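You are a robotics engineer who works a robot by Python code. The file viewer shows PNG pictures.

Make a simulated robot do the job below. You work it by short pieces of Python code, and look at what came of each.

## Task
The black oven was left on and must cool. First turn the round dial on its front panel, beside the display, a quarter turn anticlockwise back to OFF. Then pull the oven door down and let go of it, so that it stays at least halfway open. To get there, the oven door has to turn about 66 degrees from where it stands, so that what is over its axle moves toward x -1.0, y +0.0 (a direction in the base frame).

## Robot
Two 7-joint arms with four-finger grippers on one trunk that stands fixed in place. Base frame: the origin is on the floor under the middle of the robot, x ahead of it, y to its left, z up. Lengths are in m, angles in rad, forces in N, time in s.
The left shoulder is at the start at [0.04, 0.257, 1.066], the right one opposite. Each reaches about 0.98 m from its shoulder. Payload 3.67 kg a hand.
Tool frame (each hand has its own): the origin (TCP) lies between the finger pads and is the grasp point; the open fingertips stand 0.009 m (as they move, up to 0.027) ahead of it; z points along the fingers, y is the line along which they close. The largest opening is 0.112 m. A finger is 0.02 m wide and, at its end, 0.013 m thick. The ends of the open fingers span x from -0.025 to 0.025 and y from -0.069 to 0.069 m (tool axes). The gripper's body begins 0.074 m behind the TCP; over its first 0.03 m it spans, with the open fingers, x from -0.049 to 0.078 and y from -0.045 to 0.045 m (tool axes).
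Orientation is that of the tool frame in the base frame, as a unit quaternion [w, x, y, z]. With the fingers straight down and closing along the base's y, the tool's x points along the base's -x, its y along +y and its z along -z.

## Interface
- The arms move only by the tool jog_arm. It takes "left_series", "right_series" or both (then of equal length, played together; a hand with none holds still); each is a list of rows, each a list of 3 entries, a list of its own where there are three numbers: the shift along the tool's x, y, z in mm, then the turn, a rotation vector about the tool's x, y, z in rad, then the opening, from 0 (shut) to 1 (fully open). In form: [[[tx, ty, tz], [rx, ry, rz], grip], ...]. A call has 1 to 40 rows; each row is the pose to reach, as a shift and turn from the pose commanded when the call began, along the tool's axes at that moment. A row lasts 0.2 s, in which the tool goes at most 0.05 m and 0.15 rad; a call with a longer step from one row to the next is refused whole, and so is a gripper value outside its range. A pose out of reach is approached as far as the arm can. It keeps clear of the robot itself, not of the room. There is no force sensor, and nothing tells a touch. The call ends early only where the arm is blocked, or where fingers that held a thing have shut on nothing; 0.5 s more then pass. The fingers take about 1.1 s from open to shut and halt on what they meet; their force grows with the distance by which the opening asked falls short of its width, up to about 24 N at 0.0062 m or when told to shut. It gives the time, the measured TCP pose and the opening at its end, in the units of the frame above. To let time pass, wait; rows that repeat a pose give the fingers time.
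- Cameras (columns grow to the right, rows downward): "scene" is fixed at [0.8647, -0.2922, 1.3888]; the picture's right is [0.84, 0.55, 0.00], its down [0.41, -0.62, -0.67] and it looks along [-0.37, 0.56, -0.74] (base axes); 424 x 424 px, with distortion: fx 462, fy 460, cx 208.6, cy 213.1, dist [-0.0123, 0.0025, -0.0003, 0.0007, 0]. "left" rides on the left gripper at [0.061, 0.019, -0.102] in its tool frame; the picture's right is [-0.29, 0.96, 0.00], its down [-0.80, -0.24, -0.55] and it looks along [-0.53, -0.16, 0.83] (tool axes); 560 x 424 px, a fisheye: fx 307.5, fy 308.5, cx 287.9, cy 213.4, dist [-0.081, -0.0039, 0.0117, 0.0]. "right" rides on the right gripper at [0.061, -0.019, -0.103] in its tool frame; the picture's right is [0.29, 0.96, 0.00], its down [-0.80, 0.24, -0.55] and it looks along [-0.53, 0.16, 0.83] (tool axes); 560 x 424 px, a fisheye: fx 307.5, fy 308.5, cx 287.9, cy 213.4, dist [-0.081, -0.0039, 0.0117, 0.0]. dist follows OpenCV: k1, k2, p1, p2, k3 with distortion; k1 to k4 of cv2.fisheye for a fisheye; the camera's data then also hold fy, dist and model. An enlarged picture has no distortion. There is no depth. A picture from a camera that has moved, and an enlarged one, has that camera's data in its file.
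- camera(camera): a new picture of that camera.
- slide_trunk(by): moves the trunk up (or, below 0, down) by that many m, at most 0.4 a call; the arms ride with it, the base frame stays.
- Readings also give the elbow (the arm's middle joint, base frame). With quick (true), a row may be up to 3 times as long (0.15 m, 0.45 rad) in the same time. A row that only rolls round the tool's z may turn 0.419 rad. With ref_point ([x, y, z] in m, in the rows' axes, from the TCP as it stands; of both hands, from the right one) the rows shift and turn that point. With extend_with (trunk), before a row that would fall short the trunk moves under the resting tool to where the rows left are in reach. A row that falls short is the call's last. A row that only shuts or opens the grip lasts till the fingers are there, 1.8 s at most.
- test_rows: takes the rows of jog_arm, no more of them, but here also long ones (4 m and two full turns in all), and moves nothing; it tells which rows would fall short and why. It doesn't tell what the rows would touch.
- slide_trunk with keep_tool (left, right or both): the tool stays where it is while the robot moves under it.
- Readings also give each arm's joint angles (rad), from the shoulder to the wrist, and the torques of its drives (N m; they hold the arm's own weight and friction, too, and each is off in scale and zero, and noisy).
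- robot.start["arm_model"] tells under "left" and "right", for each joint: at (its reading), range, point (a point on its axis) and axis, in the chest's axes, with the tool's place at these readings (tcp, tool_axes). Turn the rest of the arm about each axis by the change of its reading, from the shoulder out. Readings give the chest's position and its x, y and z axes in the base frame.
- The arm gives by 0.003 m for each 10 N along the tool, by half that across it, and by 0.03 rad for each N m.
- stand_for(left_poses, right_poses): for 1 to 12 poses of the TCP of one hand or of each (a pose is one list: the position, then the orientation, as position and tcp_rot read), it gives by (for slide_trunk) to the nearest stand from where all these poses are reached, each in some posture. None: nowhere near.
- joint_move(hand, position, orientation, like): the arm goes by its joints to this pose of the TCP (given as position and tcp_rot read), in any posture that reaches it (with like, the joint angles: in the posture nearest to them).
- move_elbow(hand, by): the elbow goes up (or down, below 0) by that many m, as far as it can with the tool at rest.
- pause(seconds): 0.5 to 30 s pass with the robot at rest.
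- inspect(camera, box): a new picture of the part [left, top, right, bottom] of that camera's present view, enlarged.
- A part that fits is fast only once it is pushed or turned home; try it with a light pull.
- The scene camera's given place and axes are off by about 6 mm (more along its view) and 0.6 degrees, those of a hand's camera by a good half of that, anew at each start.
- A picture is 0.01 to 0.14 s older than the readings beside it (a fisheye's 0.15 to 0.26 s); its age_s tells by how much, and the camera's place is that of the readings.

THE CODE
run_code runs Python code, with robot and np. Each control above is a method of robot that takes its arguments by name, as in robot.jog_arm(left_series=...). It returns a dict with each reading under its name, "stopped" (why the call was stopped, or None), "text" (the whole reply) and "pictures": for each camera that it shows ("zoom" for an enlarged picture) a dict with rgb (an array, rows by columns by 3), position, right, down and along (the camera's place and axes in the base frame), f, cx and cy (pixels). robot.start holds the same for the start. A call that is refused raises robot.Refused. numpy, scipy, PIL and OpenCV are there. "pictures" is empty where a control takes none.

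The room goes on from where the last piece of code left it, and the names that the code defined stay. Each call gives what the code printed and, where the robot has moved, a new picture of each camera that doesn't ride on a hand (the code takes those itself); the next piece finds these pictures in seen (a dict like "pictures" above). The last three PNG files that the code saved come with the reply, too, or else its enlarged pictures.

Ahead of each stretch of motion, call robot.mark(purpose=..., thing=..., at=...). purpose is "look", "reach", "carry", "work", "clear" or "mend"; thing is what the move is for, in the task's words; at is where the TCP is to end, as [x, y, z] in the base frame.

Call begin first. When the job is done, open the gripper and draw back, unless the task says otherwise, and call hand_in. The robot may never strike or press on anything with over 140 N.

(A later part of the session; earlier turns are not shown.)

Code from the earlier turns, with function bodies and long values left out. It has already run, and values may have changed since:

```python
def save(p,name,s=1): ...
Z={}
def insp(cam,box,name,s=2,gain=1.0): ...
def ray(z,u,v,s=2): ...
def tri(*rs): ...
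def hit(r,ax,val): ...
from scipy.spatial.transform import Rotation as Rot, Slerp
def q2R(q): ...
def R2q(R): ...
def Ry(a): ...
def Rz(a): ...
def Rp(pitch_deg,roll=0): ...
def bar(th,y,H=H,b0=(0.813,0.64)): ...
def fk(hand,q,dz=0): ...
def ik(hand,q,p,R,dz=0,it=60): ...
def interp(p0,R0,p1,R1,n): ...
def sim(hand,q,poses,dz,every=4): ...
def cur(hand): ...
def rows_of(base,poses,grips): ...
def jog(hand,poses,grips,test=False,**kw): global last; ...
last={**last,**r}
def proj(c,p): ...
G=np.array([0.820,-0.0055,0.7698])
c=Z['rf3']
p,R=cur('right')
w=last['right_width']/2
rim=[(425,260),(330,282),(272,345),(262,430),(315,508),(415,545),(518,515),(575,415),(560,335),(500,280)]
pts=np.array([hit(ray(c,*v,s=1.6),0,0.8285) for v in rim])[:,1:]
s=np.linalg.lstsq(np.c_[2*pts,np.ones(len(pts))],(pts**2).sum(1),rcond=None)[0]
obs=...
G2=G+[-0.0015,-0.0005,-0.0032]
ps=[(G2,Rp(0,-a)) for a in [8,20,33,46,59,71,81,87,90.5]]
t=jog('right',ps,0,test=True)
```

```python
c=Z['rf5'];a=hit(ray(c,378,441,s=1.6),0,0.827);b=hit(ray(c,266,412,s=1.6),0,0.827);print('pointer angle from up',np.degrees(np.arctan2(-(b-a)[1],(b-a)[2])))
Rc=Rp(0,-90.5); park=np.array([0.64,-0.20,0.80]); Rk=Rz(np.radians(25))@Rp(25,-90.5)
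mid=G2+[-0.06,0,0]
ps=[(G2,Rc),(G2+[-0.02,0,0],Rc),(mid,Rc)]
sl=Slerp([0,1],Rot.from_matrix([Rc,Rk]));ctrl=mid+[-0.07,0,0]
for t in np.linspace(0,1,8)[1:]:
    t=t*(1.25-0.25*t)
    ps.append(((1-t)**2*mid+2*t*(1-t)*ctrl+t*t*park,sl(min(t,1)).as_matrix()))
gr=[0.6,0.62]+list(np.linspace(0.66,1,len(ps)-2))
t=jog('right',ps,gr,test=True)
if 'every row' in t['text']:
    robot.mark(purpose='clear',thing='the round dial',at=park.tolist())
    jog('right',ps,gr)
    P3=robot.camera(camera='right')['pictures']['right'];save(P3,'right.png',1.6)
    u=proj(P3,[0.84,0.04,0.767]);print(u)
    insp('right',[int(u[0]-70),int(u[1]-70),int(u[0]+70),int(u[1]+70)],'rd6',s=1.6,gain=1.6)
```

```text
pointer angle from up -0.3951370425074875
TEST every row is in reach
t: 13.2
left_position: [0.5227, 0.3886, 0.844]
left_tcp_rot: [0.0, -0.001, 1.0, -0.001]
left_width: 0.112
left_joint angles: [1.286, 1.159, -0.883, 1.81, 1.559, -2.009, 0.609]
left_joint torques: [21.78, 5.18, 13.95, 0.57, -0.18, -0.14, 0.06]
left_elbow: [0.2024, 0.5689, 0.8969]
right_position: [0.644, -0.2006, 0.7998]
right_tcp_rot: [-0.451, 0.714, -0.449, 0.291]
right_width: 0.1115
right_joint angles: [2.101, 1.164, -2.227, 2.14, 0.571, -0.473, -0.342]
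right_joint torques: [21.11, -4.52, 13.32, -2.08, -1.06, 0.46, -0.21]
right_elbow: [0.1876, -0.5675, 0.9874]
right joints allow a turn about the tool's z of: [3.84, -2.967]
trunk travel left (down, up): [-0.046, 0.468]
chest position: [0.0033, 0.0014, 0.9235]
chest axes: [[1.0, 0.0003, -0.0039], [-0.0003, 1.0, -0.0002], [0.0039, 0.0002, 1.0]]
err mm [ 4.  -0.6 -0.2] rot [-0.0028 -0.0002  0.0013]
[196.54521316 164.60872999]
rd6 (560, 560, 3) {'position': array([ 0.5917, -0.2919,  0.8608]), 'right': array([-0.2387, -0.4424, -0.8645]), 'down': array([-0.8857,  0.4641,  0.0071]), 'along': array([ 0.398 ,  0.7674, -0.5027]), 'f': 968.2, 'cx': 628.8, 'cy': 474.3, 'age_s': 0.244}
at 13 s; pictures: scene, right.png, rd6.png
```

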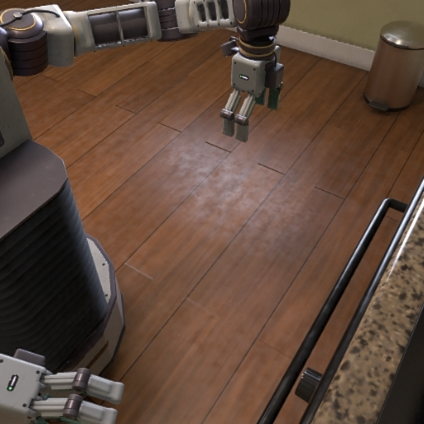

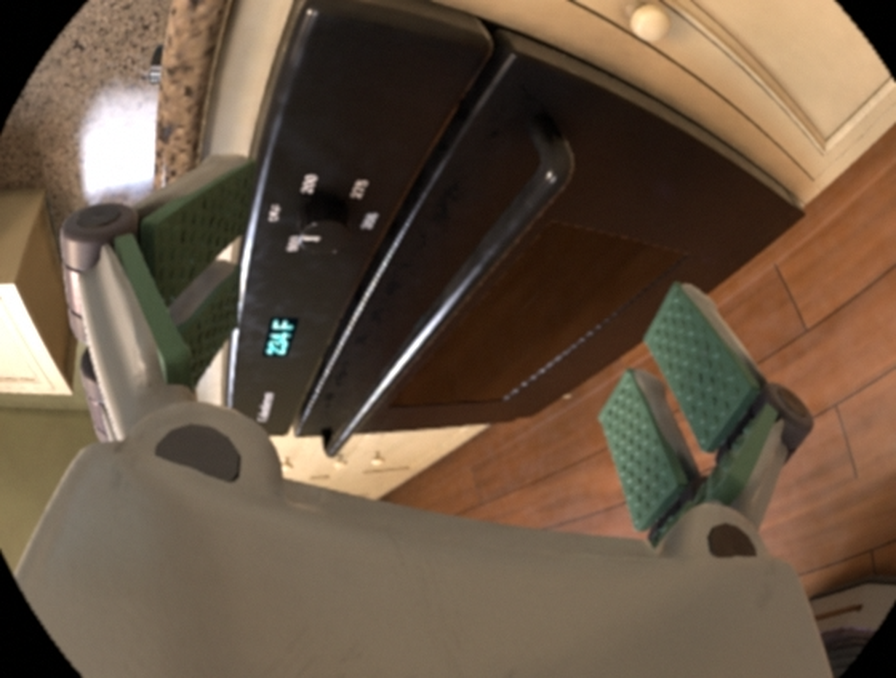

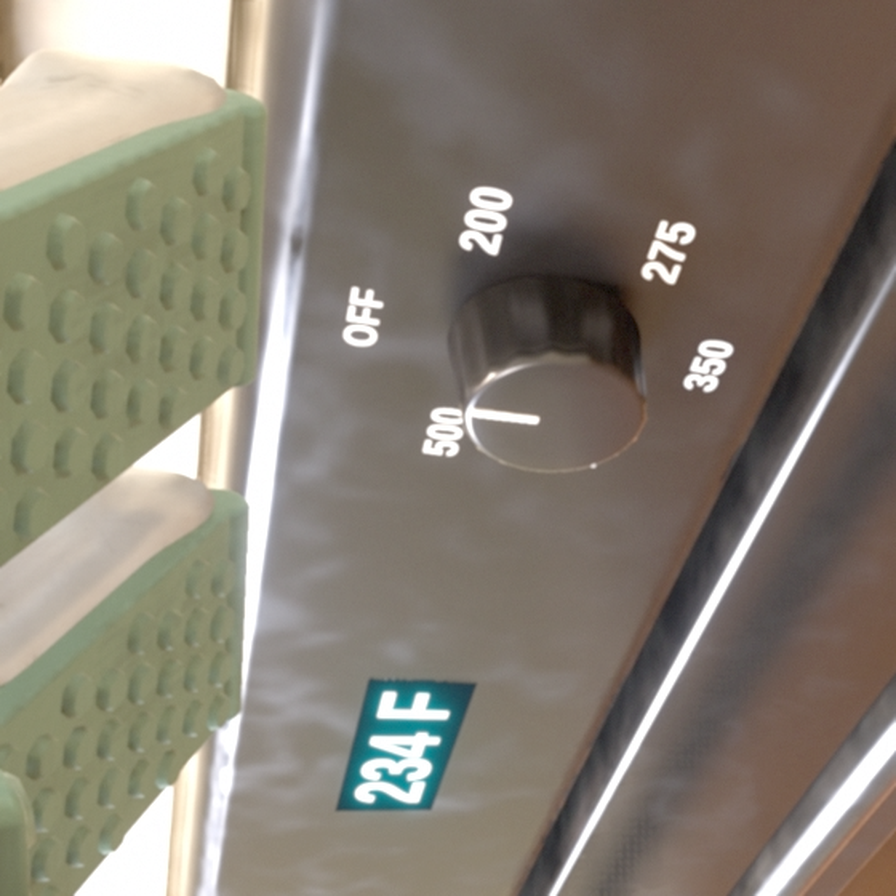

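```python
c=Z['rd6'];a=hit(ray(c,538,421,s=1.6),0,0.827);b=hit(ray(c,469,412,s=1.6),0,0.827);print(a,b,'pointer angle from up',np.degrees(np.arctan2(-(b-a)[1],(b-a)[2])))
a=hit(ray(c,709,366,s=1.6),0,0.851);b=hit(ray(c,363,317,s=1.6),0,0.851);print(a,b,'350->OFF',np.degrees(np.arctan2(-(b-a)[1],(b-a)[2])))
insp('right',[290,5,400,135],'rt6',s=1.8,gain=2)
insp('right',[440,80,530,170],'rb6',s=1.8,gain=2)
insp('right',[160,230,240,300],'rl6',s=1.8,gain=2)
```

```text
[ 0.827  -0.0083  0.7747] [ 0.827 -0.009  0.79 ] pointer angle from up 2.6195487953946777
[ 0.851  -0.007   0.7295] [ 0.851  -0.0088  0.8104] 350->OFF 1.274603085962834
rt6 (560, 560, 3) {'position': array([ 0.5917, -0.2919,  0.8608]), 'right': array([-0.2387, -0.4424, -0.8645]), 'down': array([-0.8857,  0.4641,  0.0071]), 'along': array([ 0.398 ,  0.7674, -0.5027]), 'f': 845.9, 'cx': 66.3, 'cy': 780.8, 'age_s': 0.244}
rb6 (560, 560, 3) {'position': array([ 0.5917, -0.2919,  0.8608]), 'right': array([-0.2387, -0.4424, -0.8645]), 'down': array([-0.8857,  0.4641,  0.0071]), 'along': array([ 0.398 ,  0.7674, -0.5027]), 'f': 791.6, 'cx': -442.2, 'cy': 617.9, 'age_s': 0.244}
rl6 (560, 560, 3) {'position': array([ 0.5917, -0.2919,  0.8608]), 'right': array([-0.2387, -0.4424, -0.8645]), 'down': array([-0.8857,  0.4641,  0.0071]), 'along': array([ 0.398 ,  0.7674, -0.5027]), 'f': 1812.6, 'cx': 845.6, 'cy': -55.0, 'age_s': 0.244}
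at 13 s; pictures: rt6.png, rb6.png, rl6.png
```

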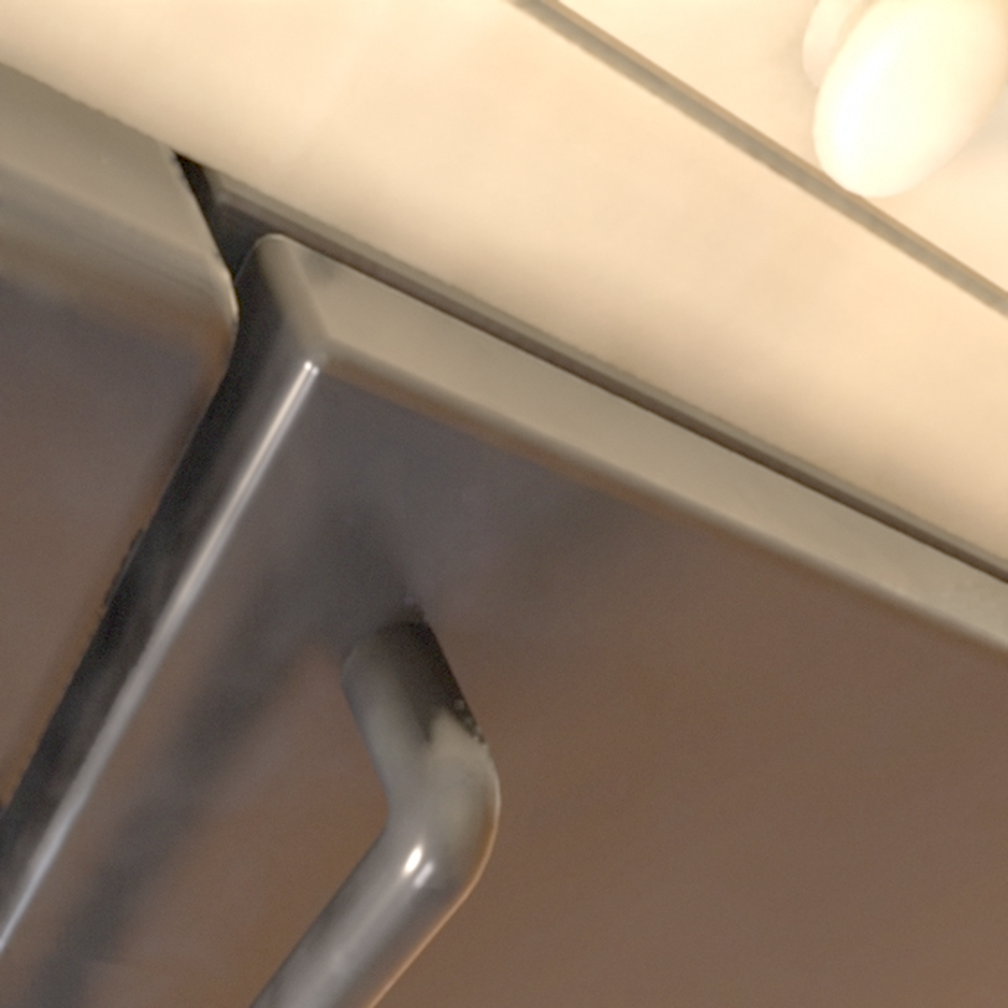

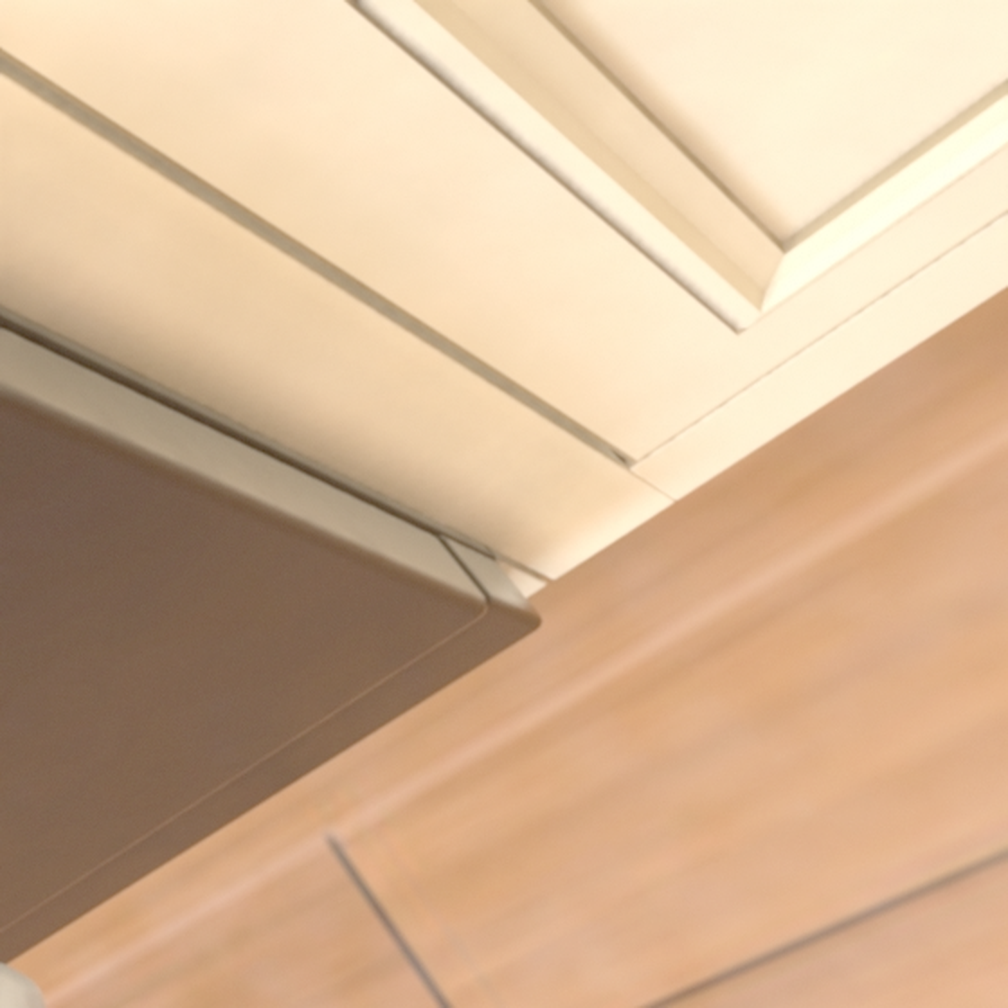

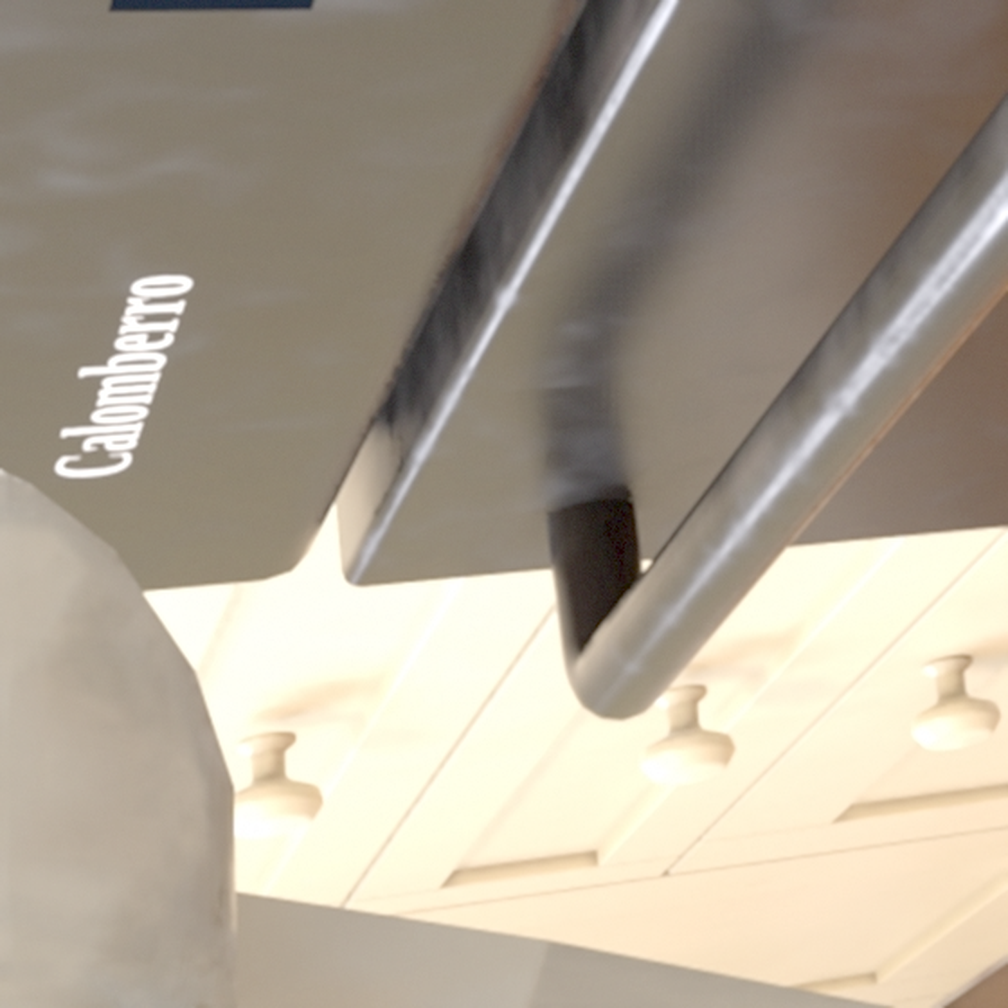

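```python
br=tri(ray(Z['rh'],518,155),ray(Z['rb6'],488,605,s=1.8));print('BR',br)
for x in [0.851,0.855]:
    f=hit(ray(Z['rb6'],488,605,s=1.8),0,x);print(f,hit(ray(Z['rb6'],438,535,s=1.8),1,f[1]))
    f=hit(ray(Z['rt6'],320,357,s=1.8),0,x);print(f,hit(ray(Z['rt6'],268,236,s=1.8),1,f[1]))
    f=hit(ray(Z['rt6'],388,652,s=1.8),0,x);print('post',f,hit(ray(Z['rt6'],447,830,s=1.8),2,f[2]))
print('TR',tri(ray(Z['rh'],320,880),ray(Z['rt6'],320,357,s=1.8)))
print('hR',tri(ray(Z['rh'],555,680),ray(Z['rt6'],443,830,s=1.8)))
print('hL',tri(ray(Z['lh'],484,712),ray(Z['sh'],368,425),ray(Z['rl6'],612,680,s=1.8)))
print('BL',hit(ray(Z['lh1'],378,197),0,0.853),hit(ray(Z['lh'],282,257),0,0.853))
print('bar scene',hit(ray(Z['s2'],385,1058,s=2.5),2,0.64),hit(ray(Z['s2'],520,1058,s=2.5),2,0.64),hit(ray(Z['sh'],45,846),2,0.64),hit(ray(Z['sh'],203,846),2,0.64))
yb=0.40;B=np.array([0.810,yb,0.640]);Rg=Rp(35,90)
preB=B-0.075*Rg[:,2]
p0,R0=cur('left')
n=15
sl=Slerp([0,1],Rot.from_matrix([R0,Rg]))
psB=[(p0+(preB-p0)*t,sl(t).as_matrix()) for t in np.linspace(0,1,n+1)[1:]]
jog('left',psB,np.linspace(1,0.5,n),test=True)
```

```text
BR (array([ 0.8478, -0.1879,  0.2108]), [0.0036, 0.0036])
[ 0.851  -0.186   0.1929] [ 0.8887 -0.186   0.1842]
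[ 0.851  -0.1885  0.6959] [ 0.8884 -0.1885  0.6943]
post [ 0.851  -0.1419  0.6459] [ 0.8036 -0.1374  0.6459]
[ 0.855  -0.1844  0.1826] [ 0.8932 -0.1844  0.1739]
[ 0.855  -0.1869  0.6933] [ 0.893  -0.1869  0.6917]
post [ 0.855  -0.1395  0.6425] [ 0.807  -0.135   0.6425]
TR (array([ 0.8527, -0.1877,  0.6946]), [0.0002, 0.0002])
hR (array([ 0.8025, -0.14  ,  0.6514]), [0.0025, 0.0025])
hL (array([0.8054, 0.527 , 0.6439]), [0.0018, 0.0082, 0.0076])
BL [0.853  0.5766 0.2054] [0.853  0.5754 0.2049]
bar scene [ 0.7974 -0.0477  0.64  ] [ 0.8175 -0.0345  0.64  ] [0.7983 0.4033 0.64  ] [0.8194 0.4171 0.64  ]
TEST every row is in reach
at 13 s; pictures: scene
```

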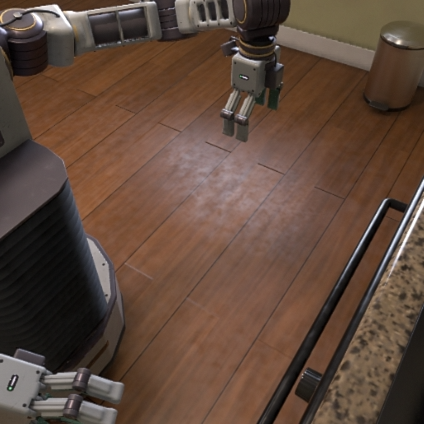

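```python
B=np.array([0.804,yb,0.644]);Rg=Rp(40,90)
preB=B-0.065*Rg[:,2]
p0,R0=cur('left');n=13
sl=Slerp([0,1],Rot.from_matrix([R0,Rg]))
psB=[(p0+(preB-p0)*t,sl(t).as_matrix()) for t in np.linspace(0,1,n+1)[1:]]
t=jog('left',psB,np.linspace(1,0.45,n),test=True)
if 'every row' in t['text']:
    robot.mark(purpose='reach',thing='the oven door handle',at=B.tolist())
    jog('left',psB,np.linspace(1,0.45,n))
    P4=robot.camera(camera='left')['pictures']['left'];save(P4,'left.png',1.6)
    insp('left',[150,50,420,320],'lf7',s=1.8,gain=2)
    insp('right',[160,215,250,305],'rl7',s=1.8,gain=2)
    insp('scene',[310,170,420,280],'s7',s=2.4,gain=1.6)
```

```text
TEST every row is in reach
t: 16.9
left_position: [0.7535, 0.3992, 0.6861]
left_tcp_rot: [0.296, 0.641, 0.642, 0.299]
left_width: 0.0506
left_joint angles: [1.136, 1.103, -1.229, 1.618, 0.846, -0.794, -0.855]
left_joint torques: [25.38, 9.64, 17.15, 3.81, -0.48, 1.15, 0.02]
left_elbow: [0.214, 0.5561, 0.855]
right_position: [0.6443, -0.2007, 0.7999]
right_tcp_rot: [-0.451, 0.714, -0.449, 0.292]
right_width: 0.1115
right_joint angles: [2.101, 1.164, -2.227, 2.14, 0.571, -0.476, -0.34]
right_joint torques: [20.85, -4.13, 13.76, -1.79, -1.12, 0.47, -0.16]
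right_elbow: [0.1913, -0.5716, 0.9923]
left joints allow a turn about the tool's z of: [2.269, -5.236]
trunk travel left (down, up): [-0.046, 0.468]
chest position: [0.0037, 0.0015, 0.9238]
chest axes: [[1.0, 0.0, -0.0044], [0.0, 1.0, -0.0003], [0.0044, 0.0003, 1.0]]
err mm [-0.7 -0.8  0.3] rot [0.0032 0.0042 0.0031]
lf7 (560, 560, 3) {'position': array([0.6869, 0.4609, 0.7662]), 'right': array([ 0.6195, -0.2909,  0.7291]), 'down': array([-0.5768, -0.7987,  0.1714]), 'along': array([ 0.5325, -0.5268, -0.6625]), 'f': 502.9, 'cx': 287.2, 'cy': 348.6, 'age_s': 0.166}
rl7 (560, 560, 3) {'position': array([ 0.5919, -0.2919,  0.8611]), 'right': array([-0.2404, -0.4426, -0.8639]), 'down': array([-0.8849,  0.4657,  0.0077]), 'along': array([ 0.3988,  0.7664, -0.5036]), 'f': 1623.9, 'cx': 761.2, 'cy': 3.8, 'age_s': 0.23}
s7 (424, 424, 3) {'position': array([ 0.8647, -0.2922,  1.3888]), 'right': array([0.8369, 0.5473, 0.    ]), 'down': array([ 0.4059, -0.6206, -0.6709]), 'along': array([-0.3672,  0.5615, -0.7415]), 'f': 1769.2, 'cx': -387.9, 'cy': 165.9, 'age_s': 0.117}
at 17 s; pictures: scene, lf7.png, rl7.png, s7.png
```

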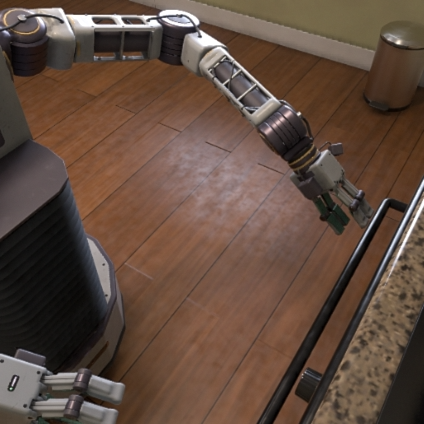

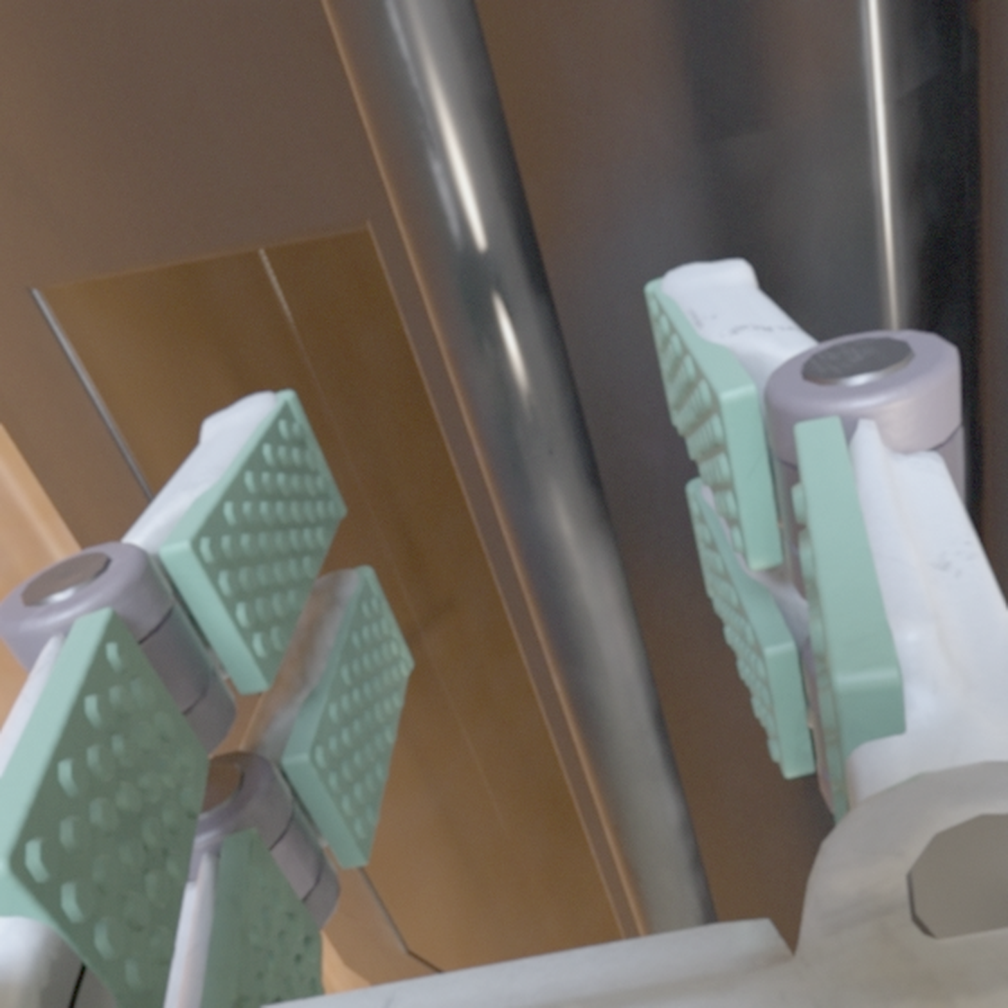

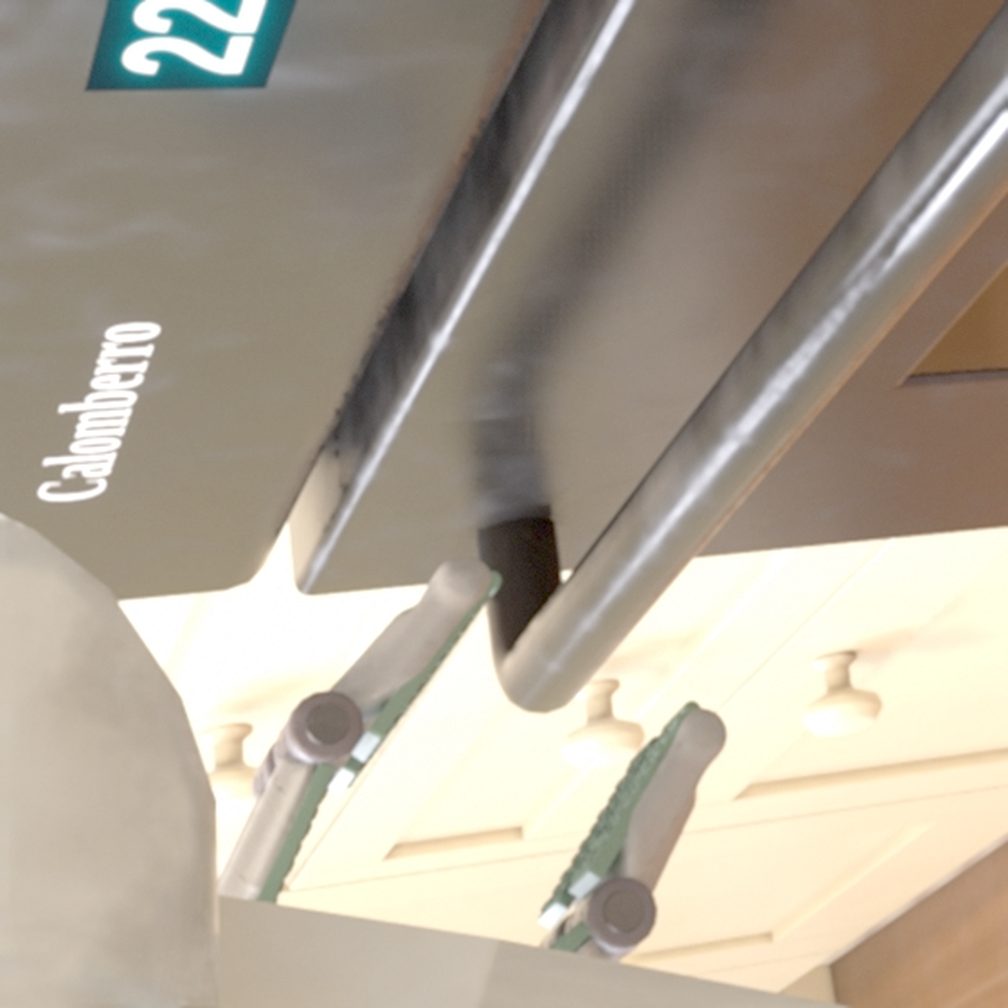

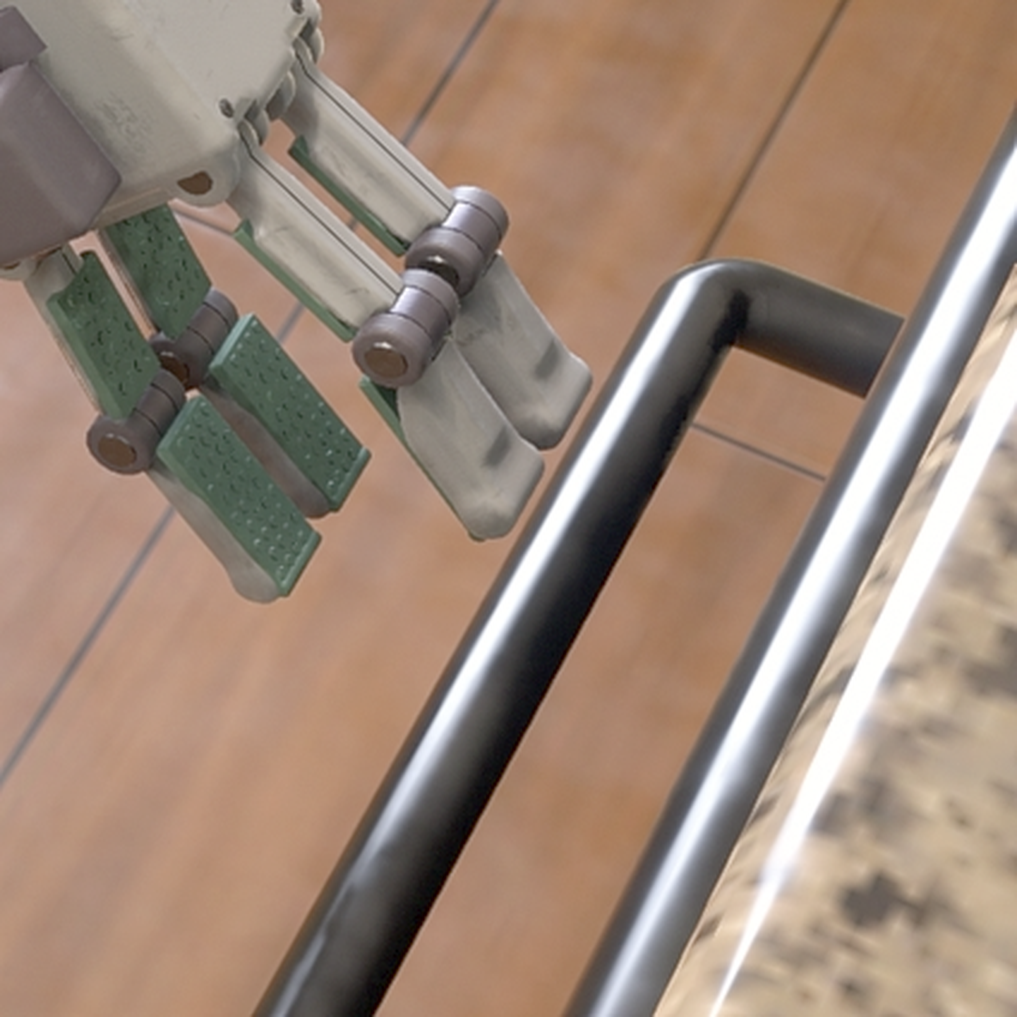

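```python
p,R=cur('left');w=last['left_width']/2;zt=0.0255
def off(c,s,obs):
    out=[]
    for uv,x,y in obs:
        o,d=ray(c,*uv,s=s);q=p+R@[x,y,zt];out.append(q-(o+d*((q-o)@d)))
    print((np.array(out)*1000).round(1).tolist());return np.mean(out,0)
oL=off(Z['lf7'],1.8,[((297,396),0.025,-w),((347,512),0.005,-w),((371,571),-0.005,-w),((415,664),-0.025,-w),((644,290),0.025,w),((685,488),-0.005,w)])
oS=off(Z['s7'],2.4,[((371,455),0.025,-w),((338,509),0.005,-w),((321,537),-0.005,-w),((287,596),-0.025,-w),((480,541),-0.025,w)])
def line2(c,s,pairs,o_):
    an=[]
    for a,b in pairs:
        an.append([np.arctan2(ray(c,*u,s=s)[1][2],ray(c,*u,s=s)[1][0]) for u in (a,b)])
    an=np.array(an);print(np.degrees(an).round(2).tolist());m=an.mean()
    o=c['position']+o_;return (np.array([o[0],0,o[2]]),np.array([np.cos(m),0,np.sin(m)])),abs(np.diff(an).mean())/2
l1,h1=line2(Z['lf7'],1.8,[((322,0),(474,0)),((640,934),(716,921))],oL)
l2,h2=line2(Z['s7'],2.4,[((512,551),(622,551)),((650,310),(735,347))],oS)
bb=tri(l1,l2)[0];print(bb,'r',np.linalg.norm(bb-l1[0])*np.sin(h1),np.linalg.norm(bb-l2[0])*np.sin(h2))
print('window top L',tri(ray(Z['lf7'],369,225,s=1.8),ray(Z['lh1'],221,765),ray(Z['rl7'],902,384,s=1.8)))
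print('window bot L',tri(ray(Z['lf7'],32,289,s=1.8),ray(Z['lh1'],116,392)),hit(ray(Z['lf7'],32,289,s=1.8),0,0.852),hit(ray(Z['lh1'],116,392),0,0.852))
```

```text
[[-0.2, -3.4, 0.8], [-0.3, -3.7, 1.5], [0.1, -2.8, 1.6], [-0.3, -2.7, 1.8], [-1.0, -3.3, 0.1], [-1.0, -2.4, 0.6]]
[[-3.9, 3.4, 3.8], [-3.8, 3.3, 3.6], [-3.7, 3.4, 3.7], [-3.8, 3.8, 4.0], [-5.7, 2.1, 2.6]]
[[-49.6, -42.12], [-50.2, -42.86]]
[[-95.1, -93.49], [-95.05, -93.43]]
[0.8047 0.     0.644 ] r 0.011039781835214759 0.010576000350073719
window top L (array([0.849 , 0.4298, 0.5648]), [0.0021, 0.0046, 0.0045])
window bot L (array([0.8551, 0.431 , 0.3157]), [0.001, 0.001]) [0.852  0.4324 0.3229] [0.852  0.4298 0.3215]
at 17 s; pictures: none, as the robot has not moved
```

```python
B=np.array([0.8047,yb,0.644]);GB=B-0.002*Rg[:,2]
robot.mark(purpose='reach',thing='the oven door handle',at=GB.tolist())
ps=[(preB+(GB-preB)*t,Rg) for t in [0.35,0.65,0.88,1,1]]
jog('left',ps,[0.38,0.35,0.33,0.33,0])
insp('left',[150,50,420,320],'lf8',s=1.8,gain=2)
insp('right',[160,215,250,305],'rl8',s=1.8,gain=2)
```

```text
t: 18.7
left_position: [0.8009, 0.4003, 0.6465]
left_tcp_rot: [0.3, 0.641, 0.64, 0.3]
left_width: 0.0207
left_joint angles: [1.121, 0.958, -1.239, 1.391, 0.845, -0.702, -0.925]
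left_joint torques: [25.71, 8.64, 14.67, 4.84, -0.57, 0.74, 0.09]
left_elbow: [0.2495, 0.526, 0.8355]
right_position: [0.6443, -0.2008, 0.7999]
right_tcp_rot: [-0.451, 0.714, -0.449, 0.292]
right_width: 0.1115
right_joint angles: [2.101, 1.164, -2.227, 2.142, 0.571, -0.476, -0.342]
right_joint torques: [20.51, -3.87, 13.78, -1.74, -1.13, 0.45, -0.14]
right_elbow: [0.1913, -0.5716, 0.9923]
left joints allow a turn about the tool's z of: [2.269, -5.236]
trunk travel left (down, up): [-0.046, 0.468]
chest position: [0.0051, 0.0002, 0.9223]
chest axes: [[1.0, -0.0002, -0.0047], [0.0002, 1.0, -0.0002], [0.0047, 0.0002, 1.0]]
err mm [-2.3  0.3  1.2] rot [ 0.0006 -0.0034 -0.0013]
lf8 (560, 560, 3) {'position': array([0.7337, 0.4621, 0.7266]), 'right': array([ 0.6122, -0.2881,  0.7363]), 'down': array([-0.5794, -0.7972,  0.1698]), 'along': array([ 0.538 , -0.5306, -0.655 ]), 'f': 502.9, 'cx': 287.2, 'cy': 348.6, 'age_s': 0.191}
rl8 (560, 560, 3) {'position': array([ 0.5919, -0.292 ,  0.8611]), 'right': array([-0.2404, -0.4426, -0.8639]), 'down': array([-0.8849,  0.4657,  0.0077]), 'along': array([ 0.3988,  0.7664, -0.5036]), 'f': 1623.9, 'cx': 761.2, 'cy': 3.8, 'age_s': 0.255}
at 19 s; pictures: scene, lf8.png, rl8.png
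```

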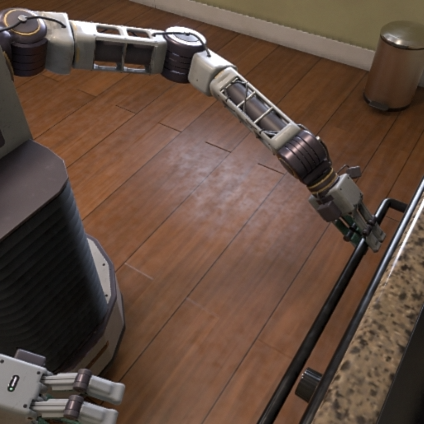

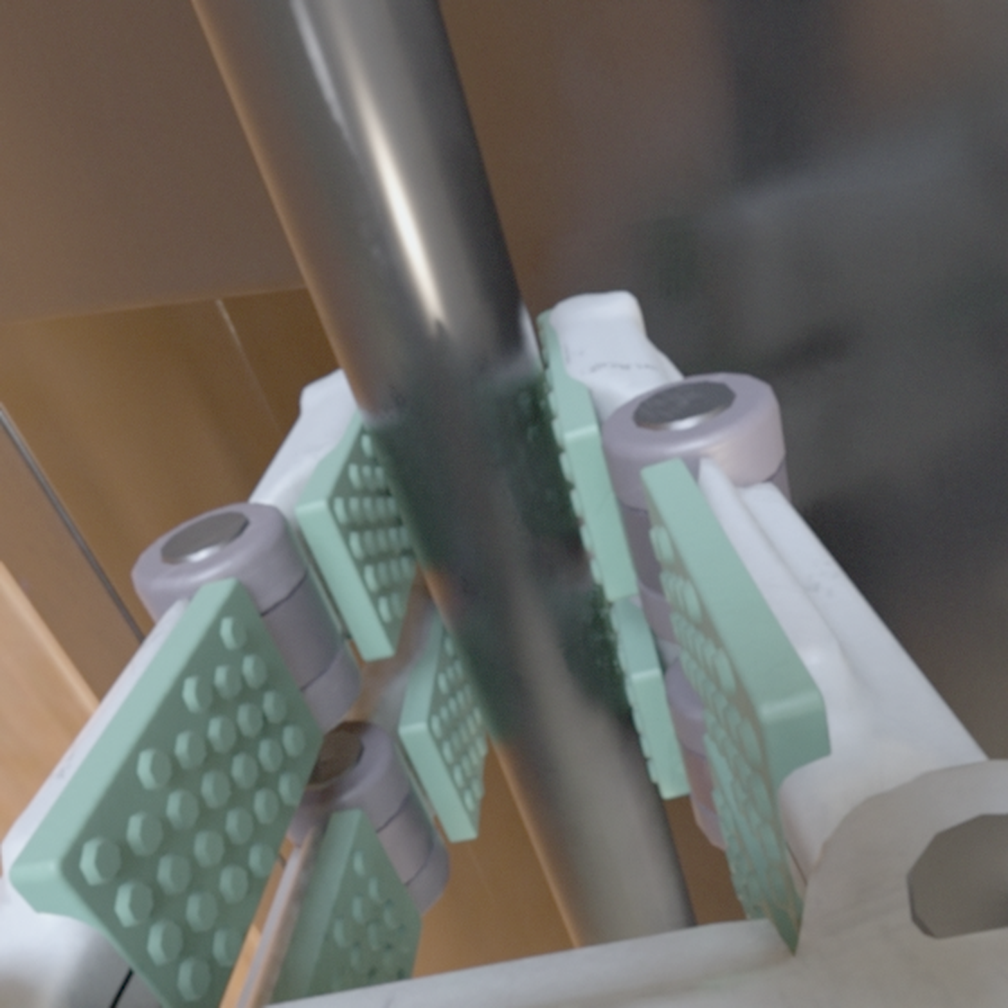

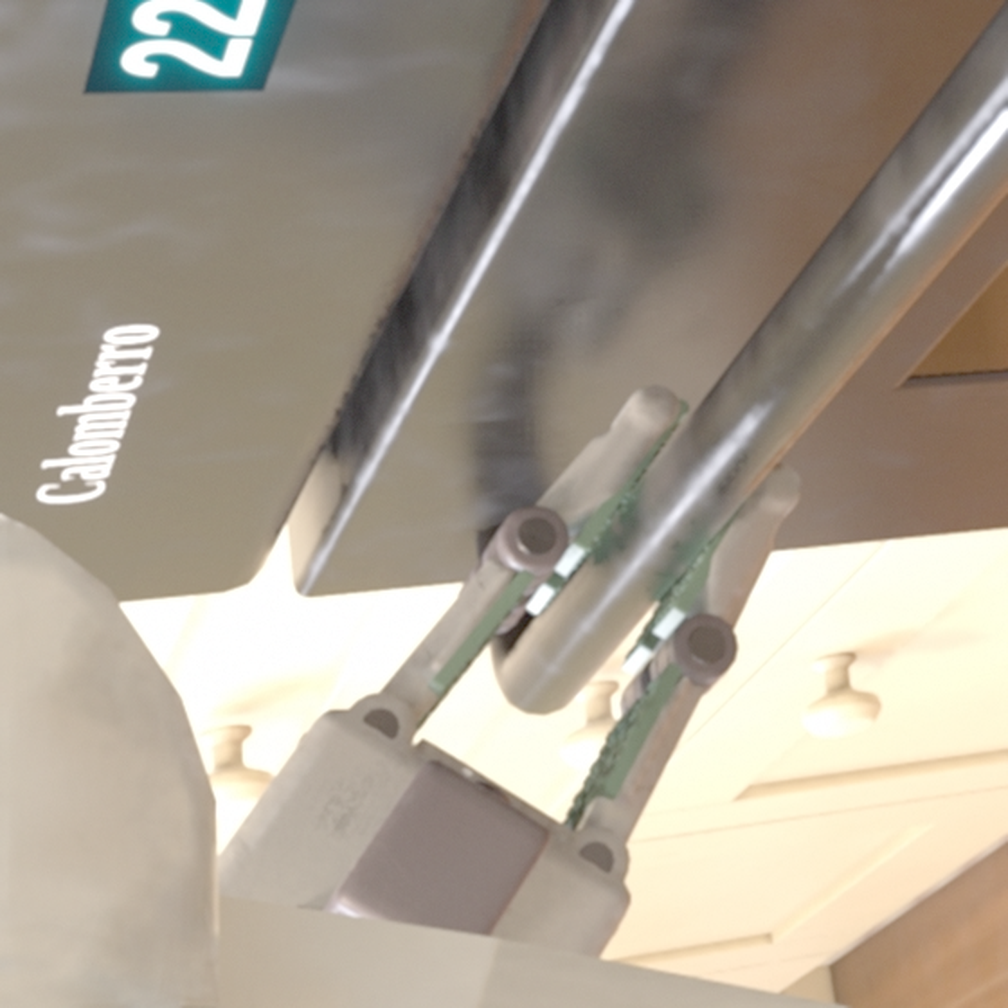

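```python
H=np.array([0.865,0,0.205])
def dpose(th,H):
    R=Rp(40-30*th/66,90); b=H+Ry(-np.radians(th))@(B-H); return (b-0.002*R[:,2],R)
ps=[dpose(th,H) for th in [0.7,2,4,6.5,9,12,15,18,21,23]]
full=ps+[dpose(th,H) for th in np.arange(26,70,3)]
full+=[(full[-1][0]-d*full[-1][1][:,2],full[-1][1]) for d in [0.04,0.08,0.12]]
t=jog('left',full,0,test=True)
if 'every row' in t['text']:
    robot.mark(purpose='work',thing='the oven door',at=dpose(66,H)[0].tolist())
    jog('left',ps,0)
    insp('left',[150,50,420,320],'lf9',s=1.8,gain=2)
    insp('right',[440,80,530,170],'rb9',s=1.8,gain=2)
    P5=robot.camera(camera='right')['pictures']['right'];save(P5,'right.png',1.6)
```

```text
TEST every row is in reach
t: 21.1
left_position: [0.6416, 0.3995, 0.5901]
left_tcp_rot: [0.36, 0.609, 0.608, 0.36]
left_width: 0.0211
left_joint angles: [0.667, 1.325, -1.129, 1.925, 0.044, -0.583, -0.141]
left_joint torques: [11.62, 19.96, 8.57, 6.57, 0.03, -0.74, -0.01]
left_elbow: [0.1196, 0.5921, 0.8433]
right_position: [0.6426, -0.2006, 0.8002]
right_tcp_rot: [-0.451, 0.715, -0.448, 0.292]
right_width: 0.1115
right_joint angles: [2.101, 1.164, -2.225, 2.14, 0.572, -0.476, -0.342]
right_joint torques: [20.32, -4.22, 13.59, -2.11, -1.01, 0.45, -0.07]
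right_elbow: [0.1913, -0.5716, 0.9923]
left joints allow a turn about the tool's z of: [3.142, -5.061]
trunk travel left (down, up): [-0.046, 0.468]
chest position: [0.0052, 0.0003, 0.9223]
chest axes: [[1.0, -0.0001, -0.0051], [0.0001, 1.0, -0.0004], [0.0051, 0.0004, 1.0]]
err mm [ 5.4 -0.5  3.6] rot [ 0.0007 -0.0133 -0.0012]
lf9 (560, 560, 3) {'position': array([0.5604, 0.4615, 0.6549]), 'right': array([ 0.4623, -0.2874,  0.8389]), 'down': array([-0.5994, -0.7984,  0.0568]), 'along': array([ 0.6535, -0.5291, -0.5413]), 'f': 502.9, 'cx': 287.2, 'cy': 348.6, 'age_s': 0.184}
rb9 (560, 560, 3) {'position': array([ 0.5922, -0.2916,  0.8613]), 'right': array([-0.2402, -0.4427, -0.8639]), 'down': array([-0.8851,  0.4653,  0.0077]), 'along': array([ 0.3985,  0.7666, -0.5036]), 'f': 791.6, 'cx': -442.2, 'cy': 617.9, 'age_s': 0.249}
at 21 s; pictures: scene, lf9.png, rb9.png, right.png
```

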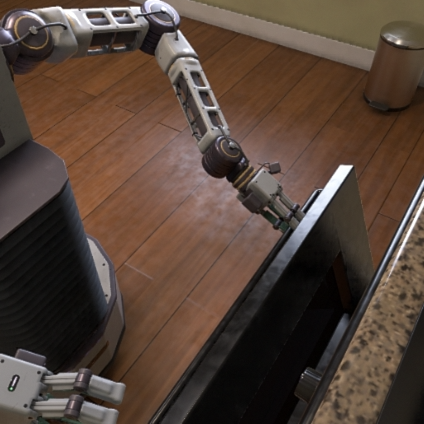

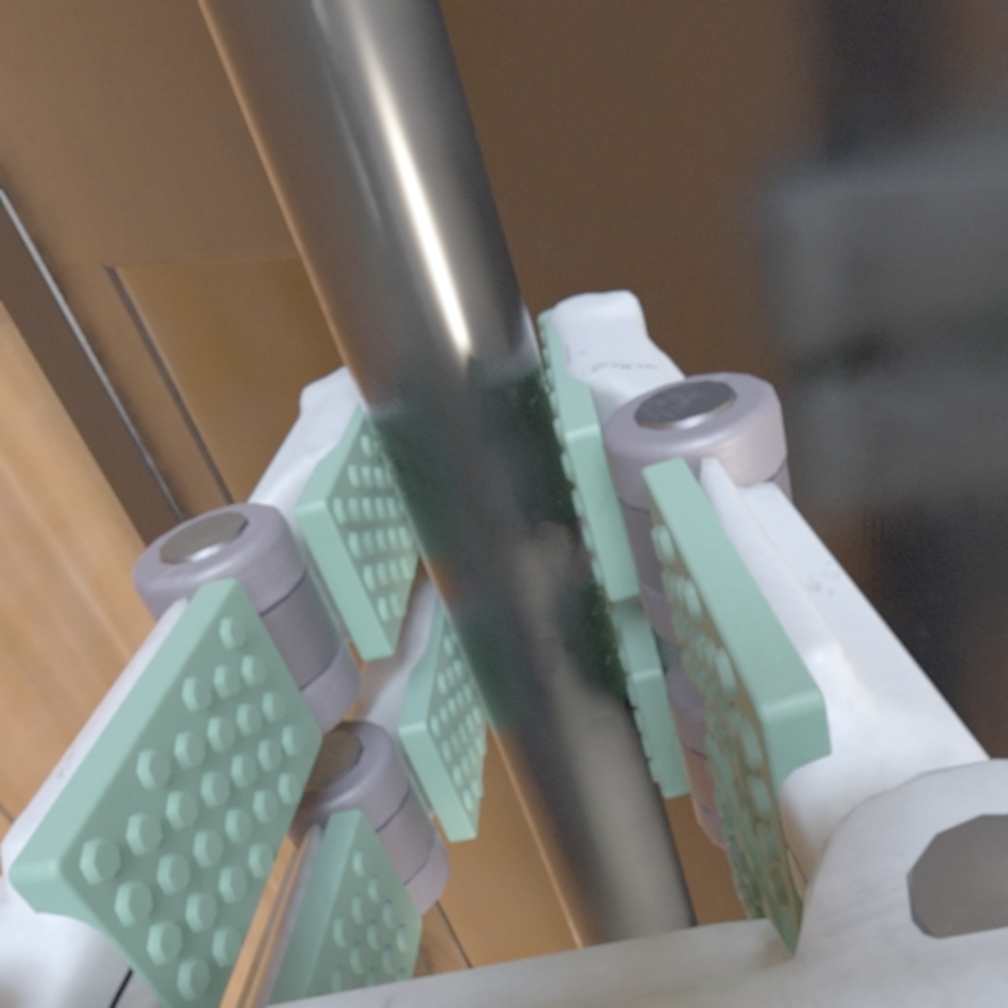

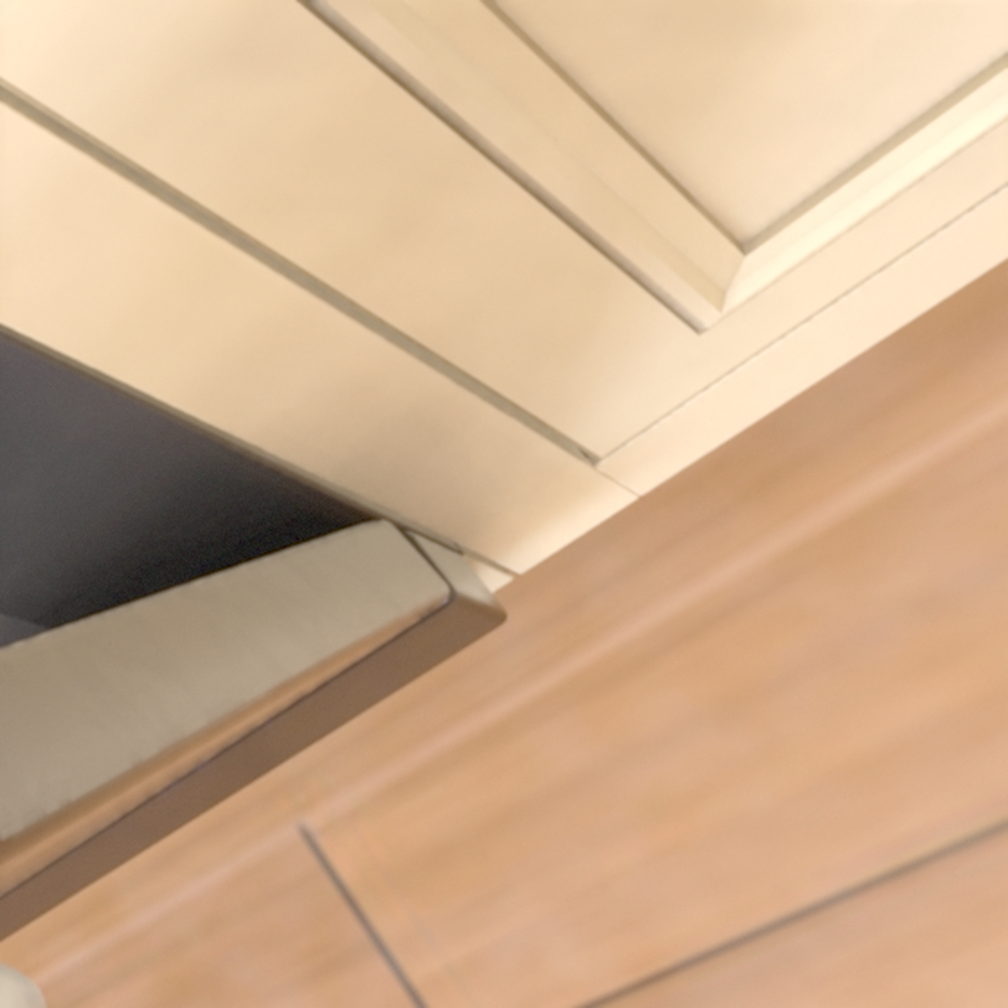

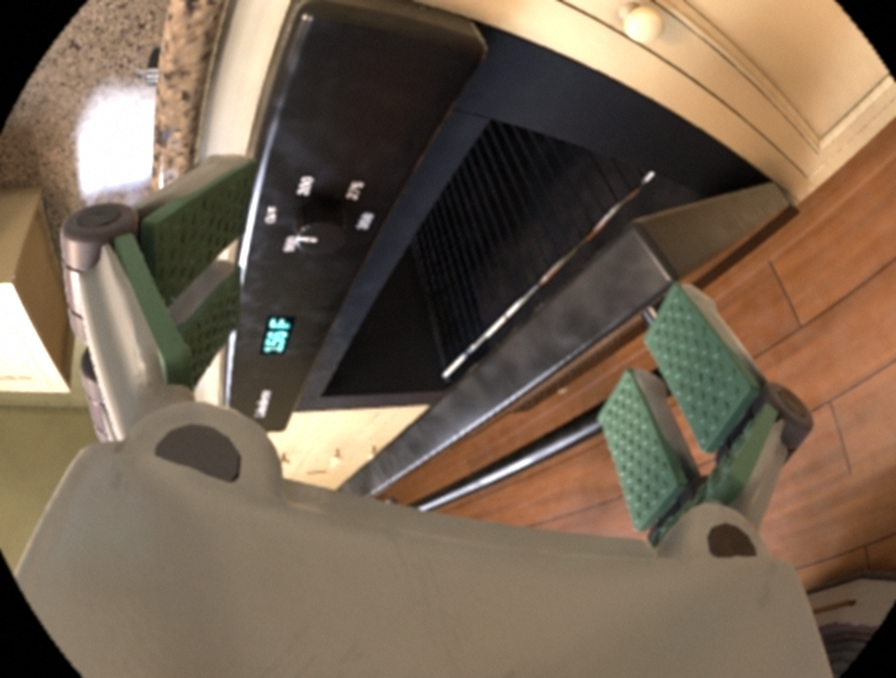

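```python
insp('scene',[260,150,370,260],'s9',s=2.4,gain=1.8)
insp('right',[370,90,520,220],'rc9',s=1.8,gain=2)
insp('scene',[0,320,130,424],'s9b',s=2,gain=1.4)
for nm,pts in [('rb6',[(541,622),(488,605),(438,535),(0,390),(0,325),(740,331)]),('rb9',[(506,617),(450,600),(386,519),(0,845),(0,650),(702,331)])]:
    print(nm,[hit(ray(Z[nm],*u,s=1.8),1,-0.186)[[0,2]].tolist() for u in pts])
```

```text
s9 (424, 424, 3) {'position': array([ 0.8647, -0.2922,  1.3888]), 'right': array([0.8369, 0.5473, 0.    ]), 'down': array([ 0.4059, -0.6206, -0.6709]), 'along': array([-0.3672,  0.5615, -0.7415]), 'f': 1771.9, 'cx': -196.4, 'cy': 243.1, 'age_s': 0.103}
rc9 (560, 560, 3) {'position': array([ 0.5922, -0.2916,  0.8613]), 'right': array([-0.2402, -0.4427, -0.8639]), 'down': array([-0.8851,  0.4653,  0.0077]), 'along': array([ 0.3985,  0.7666, -0.5036]), 'f': 646.7, 'cx': -178.2, 'cy': 465.9, 'age_s': 0.249}
s9b (424, 424, 3) {'position': array([ 0.8647, -0.2922,  1.3888]), 'right': array([0.8369, 0.5473, 0.    ]), 'down': array([ 0.4059, -0.6206, -0.6709]), 'along': array([-0.3672,  0.5615, -0.7415]), 'f': 1493.2, 'cx': 678.4, 'cy': -283.2, 'age_s': 0.103}
rb6 [[0.8551, 0.1373], [0.8511, 0.1928], [0.8887, 0.1842], [0.8569, 0.4934], [0.8944, 0.4637], [2.4323, -3.3638]]
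rb9 [[0.8488, 0.1786], [0.8445, 0.2335], [0.8839, 0.2332], [0.6975, 0.62], [0.7504, 0.5779], [2.0396, -2.3834]]
at 21 s; pictures: s9.png, rc9.png, s9b.png
```

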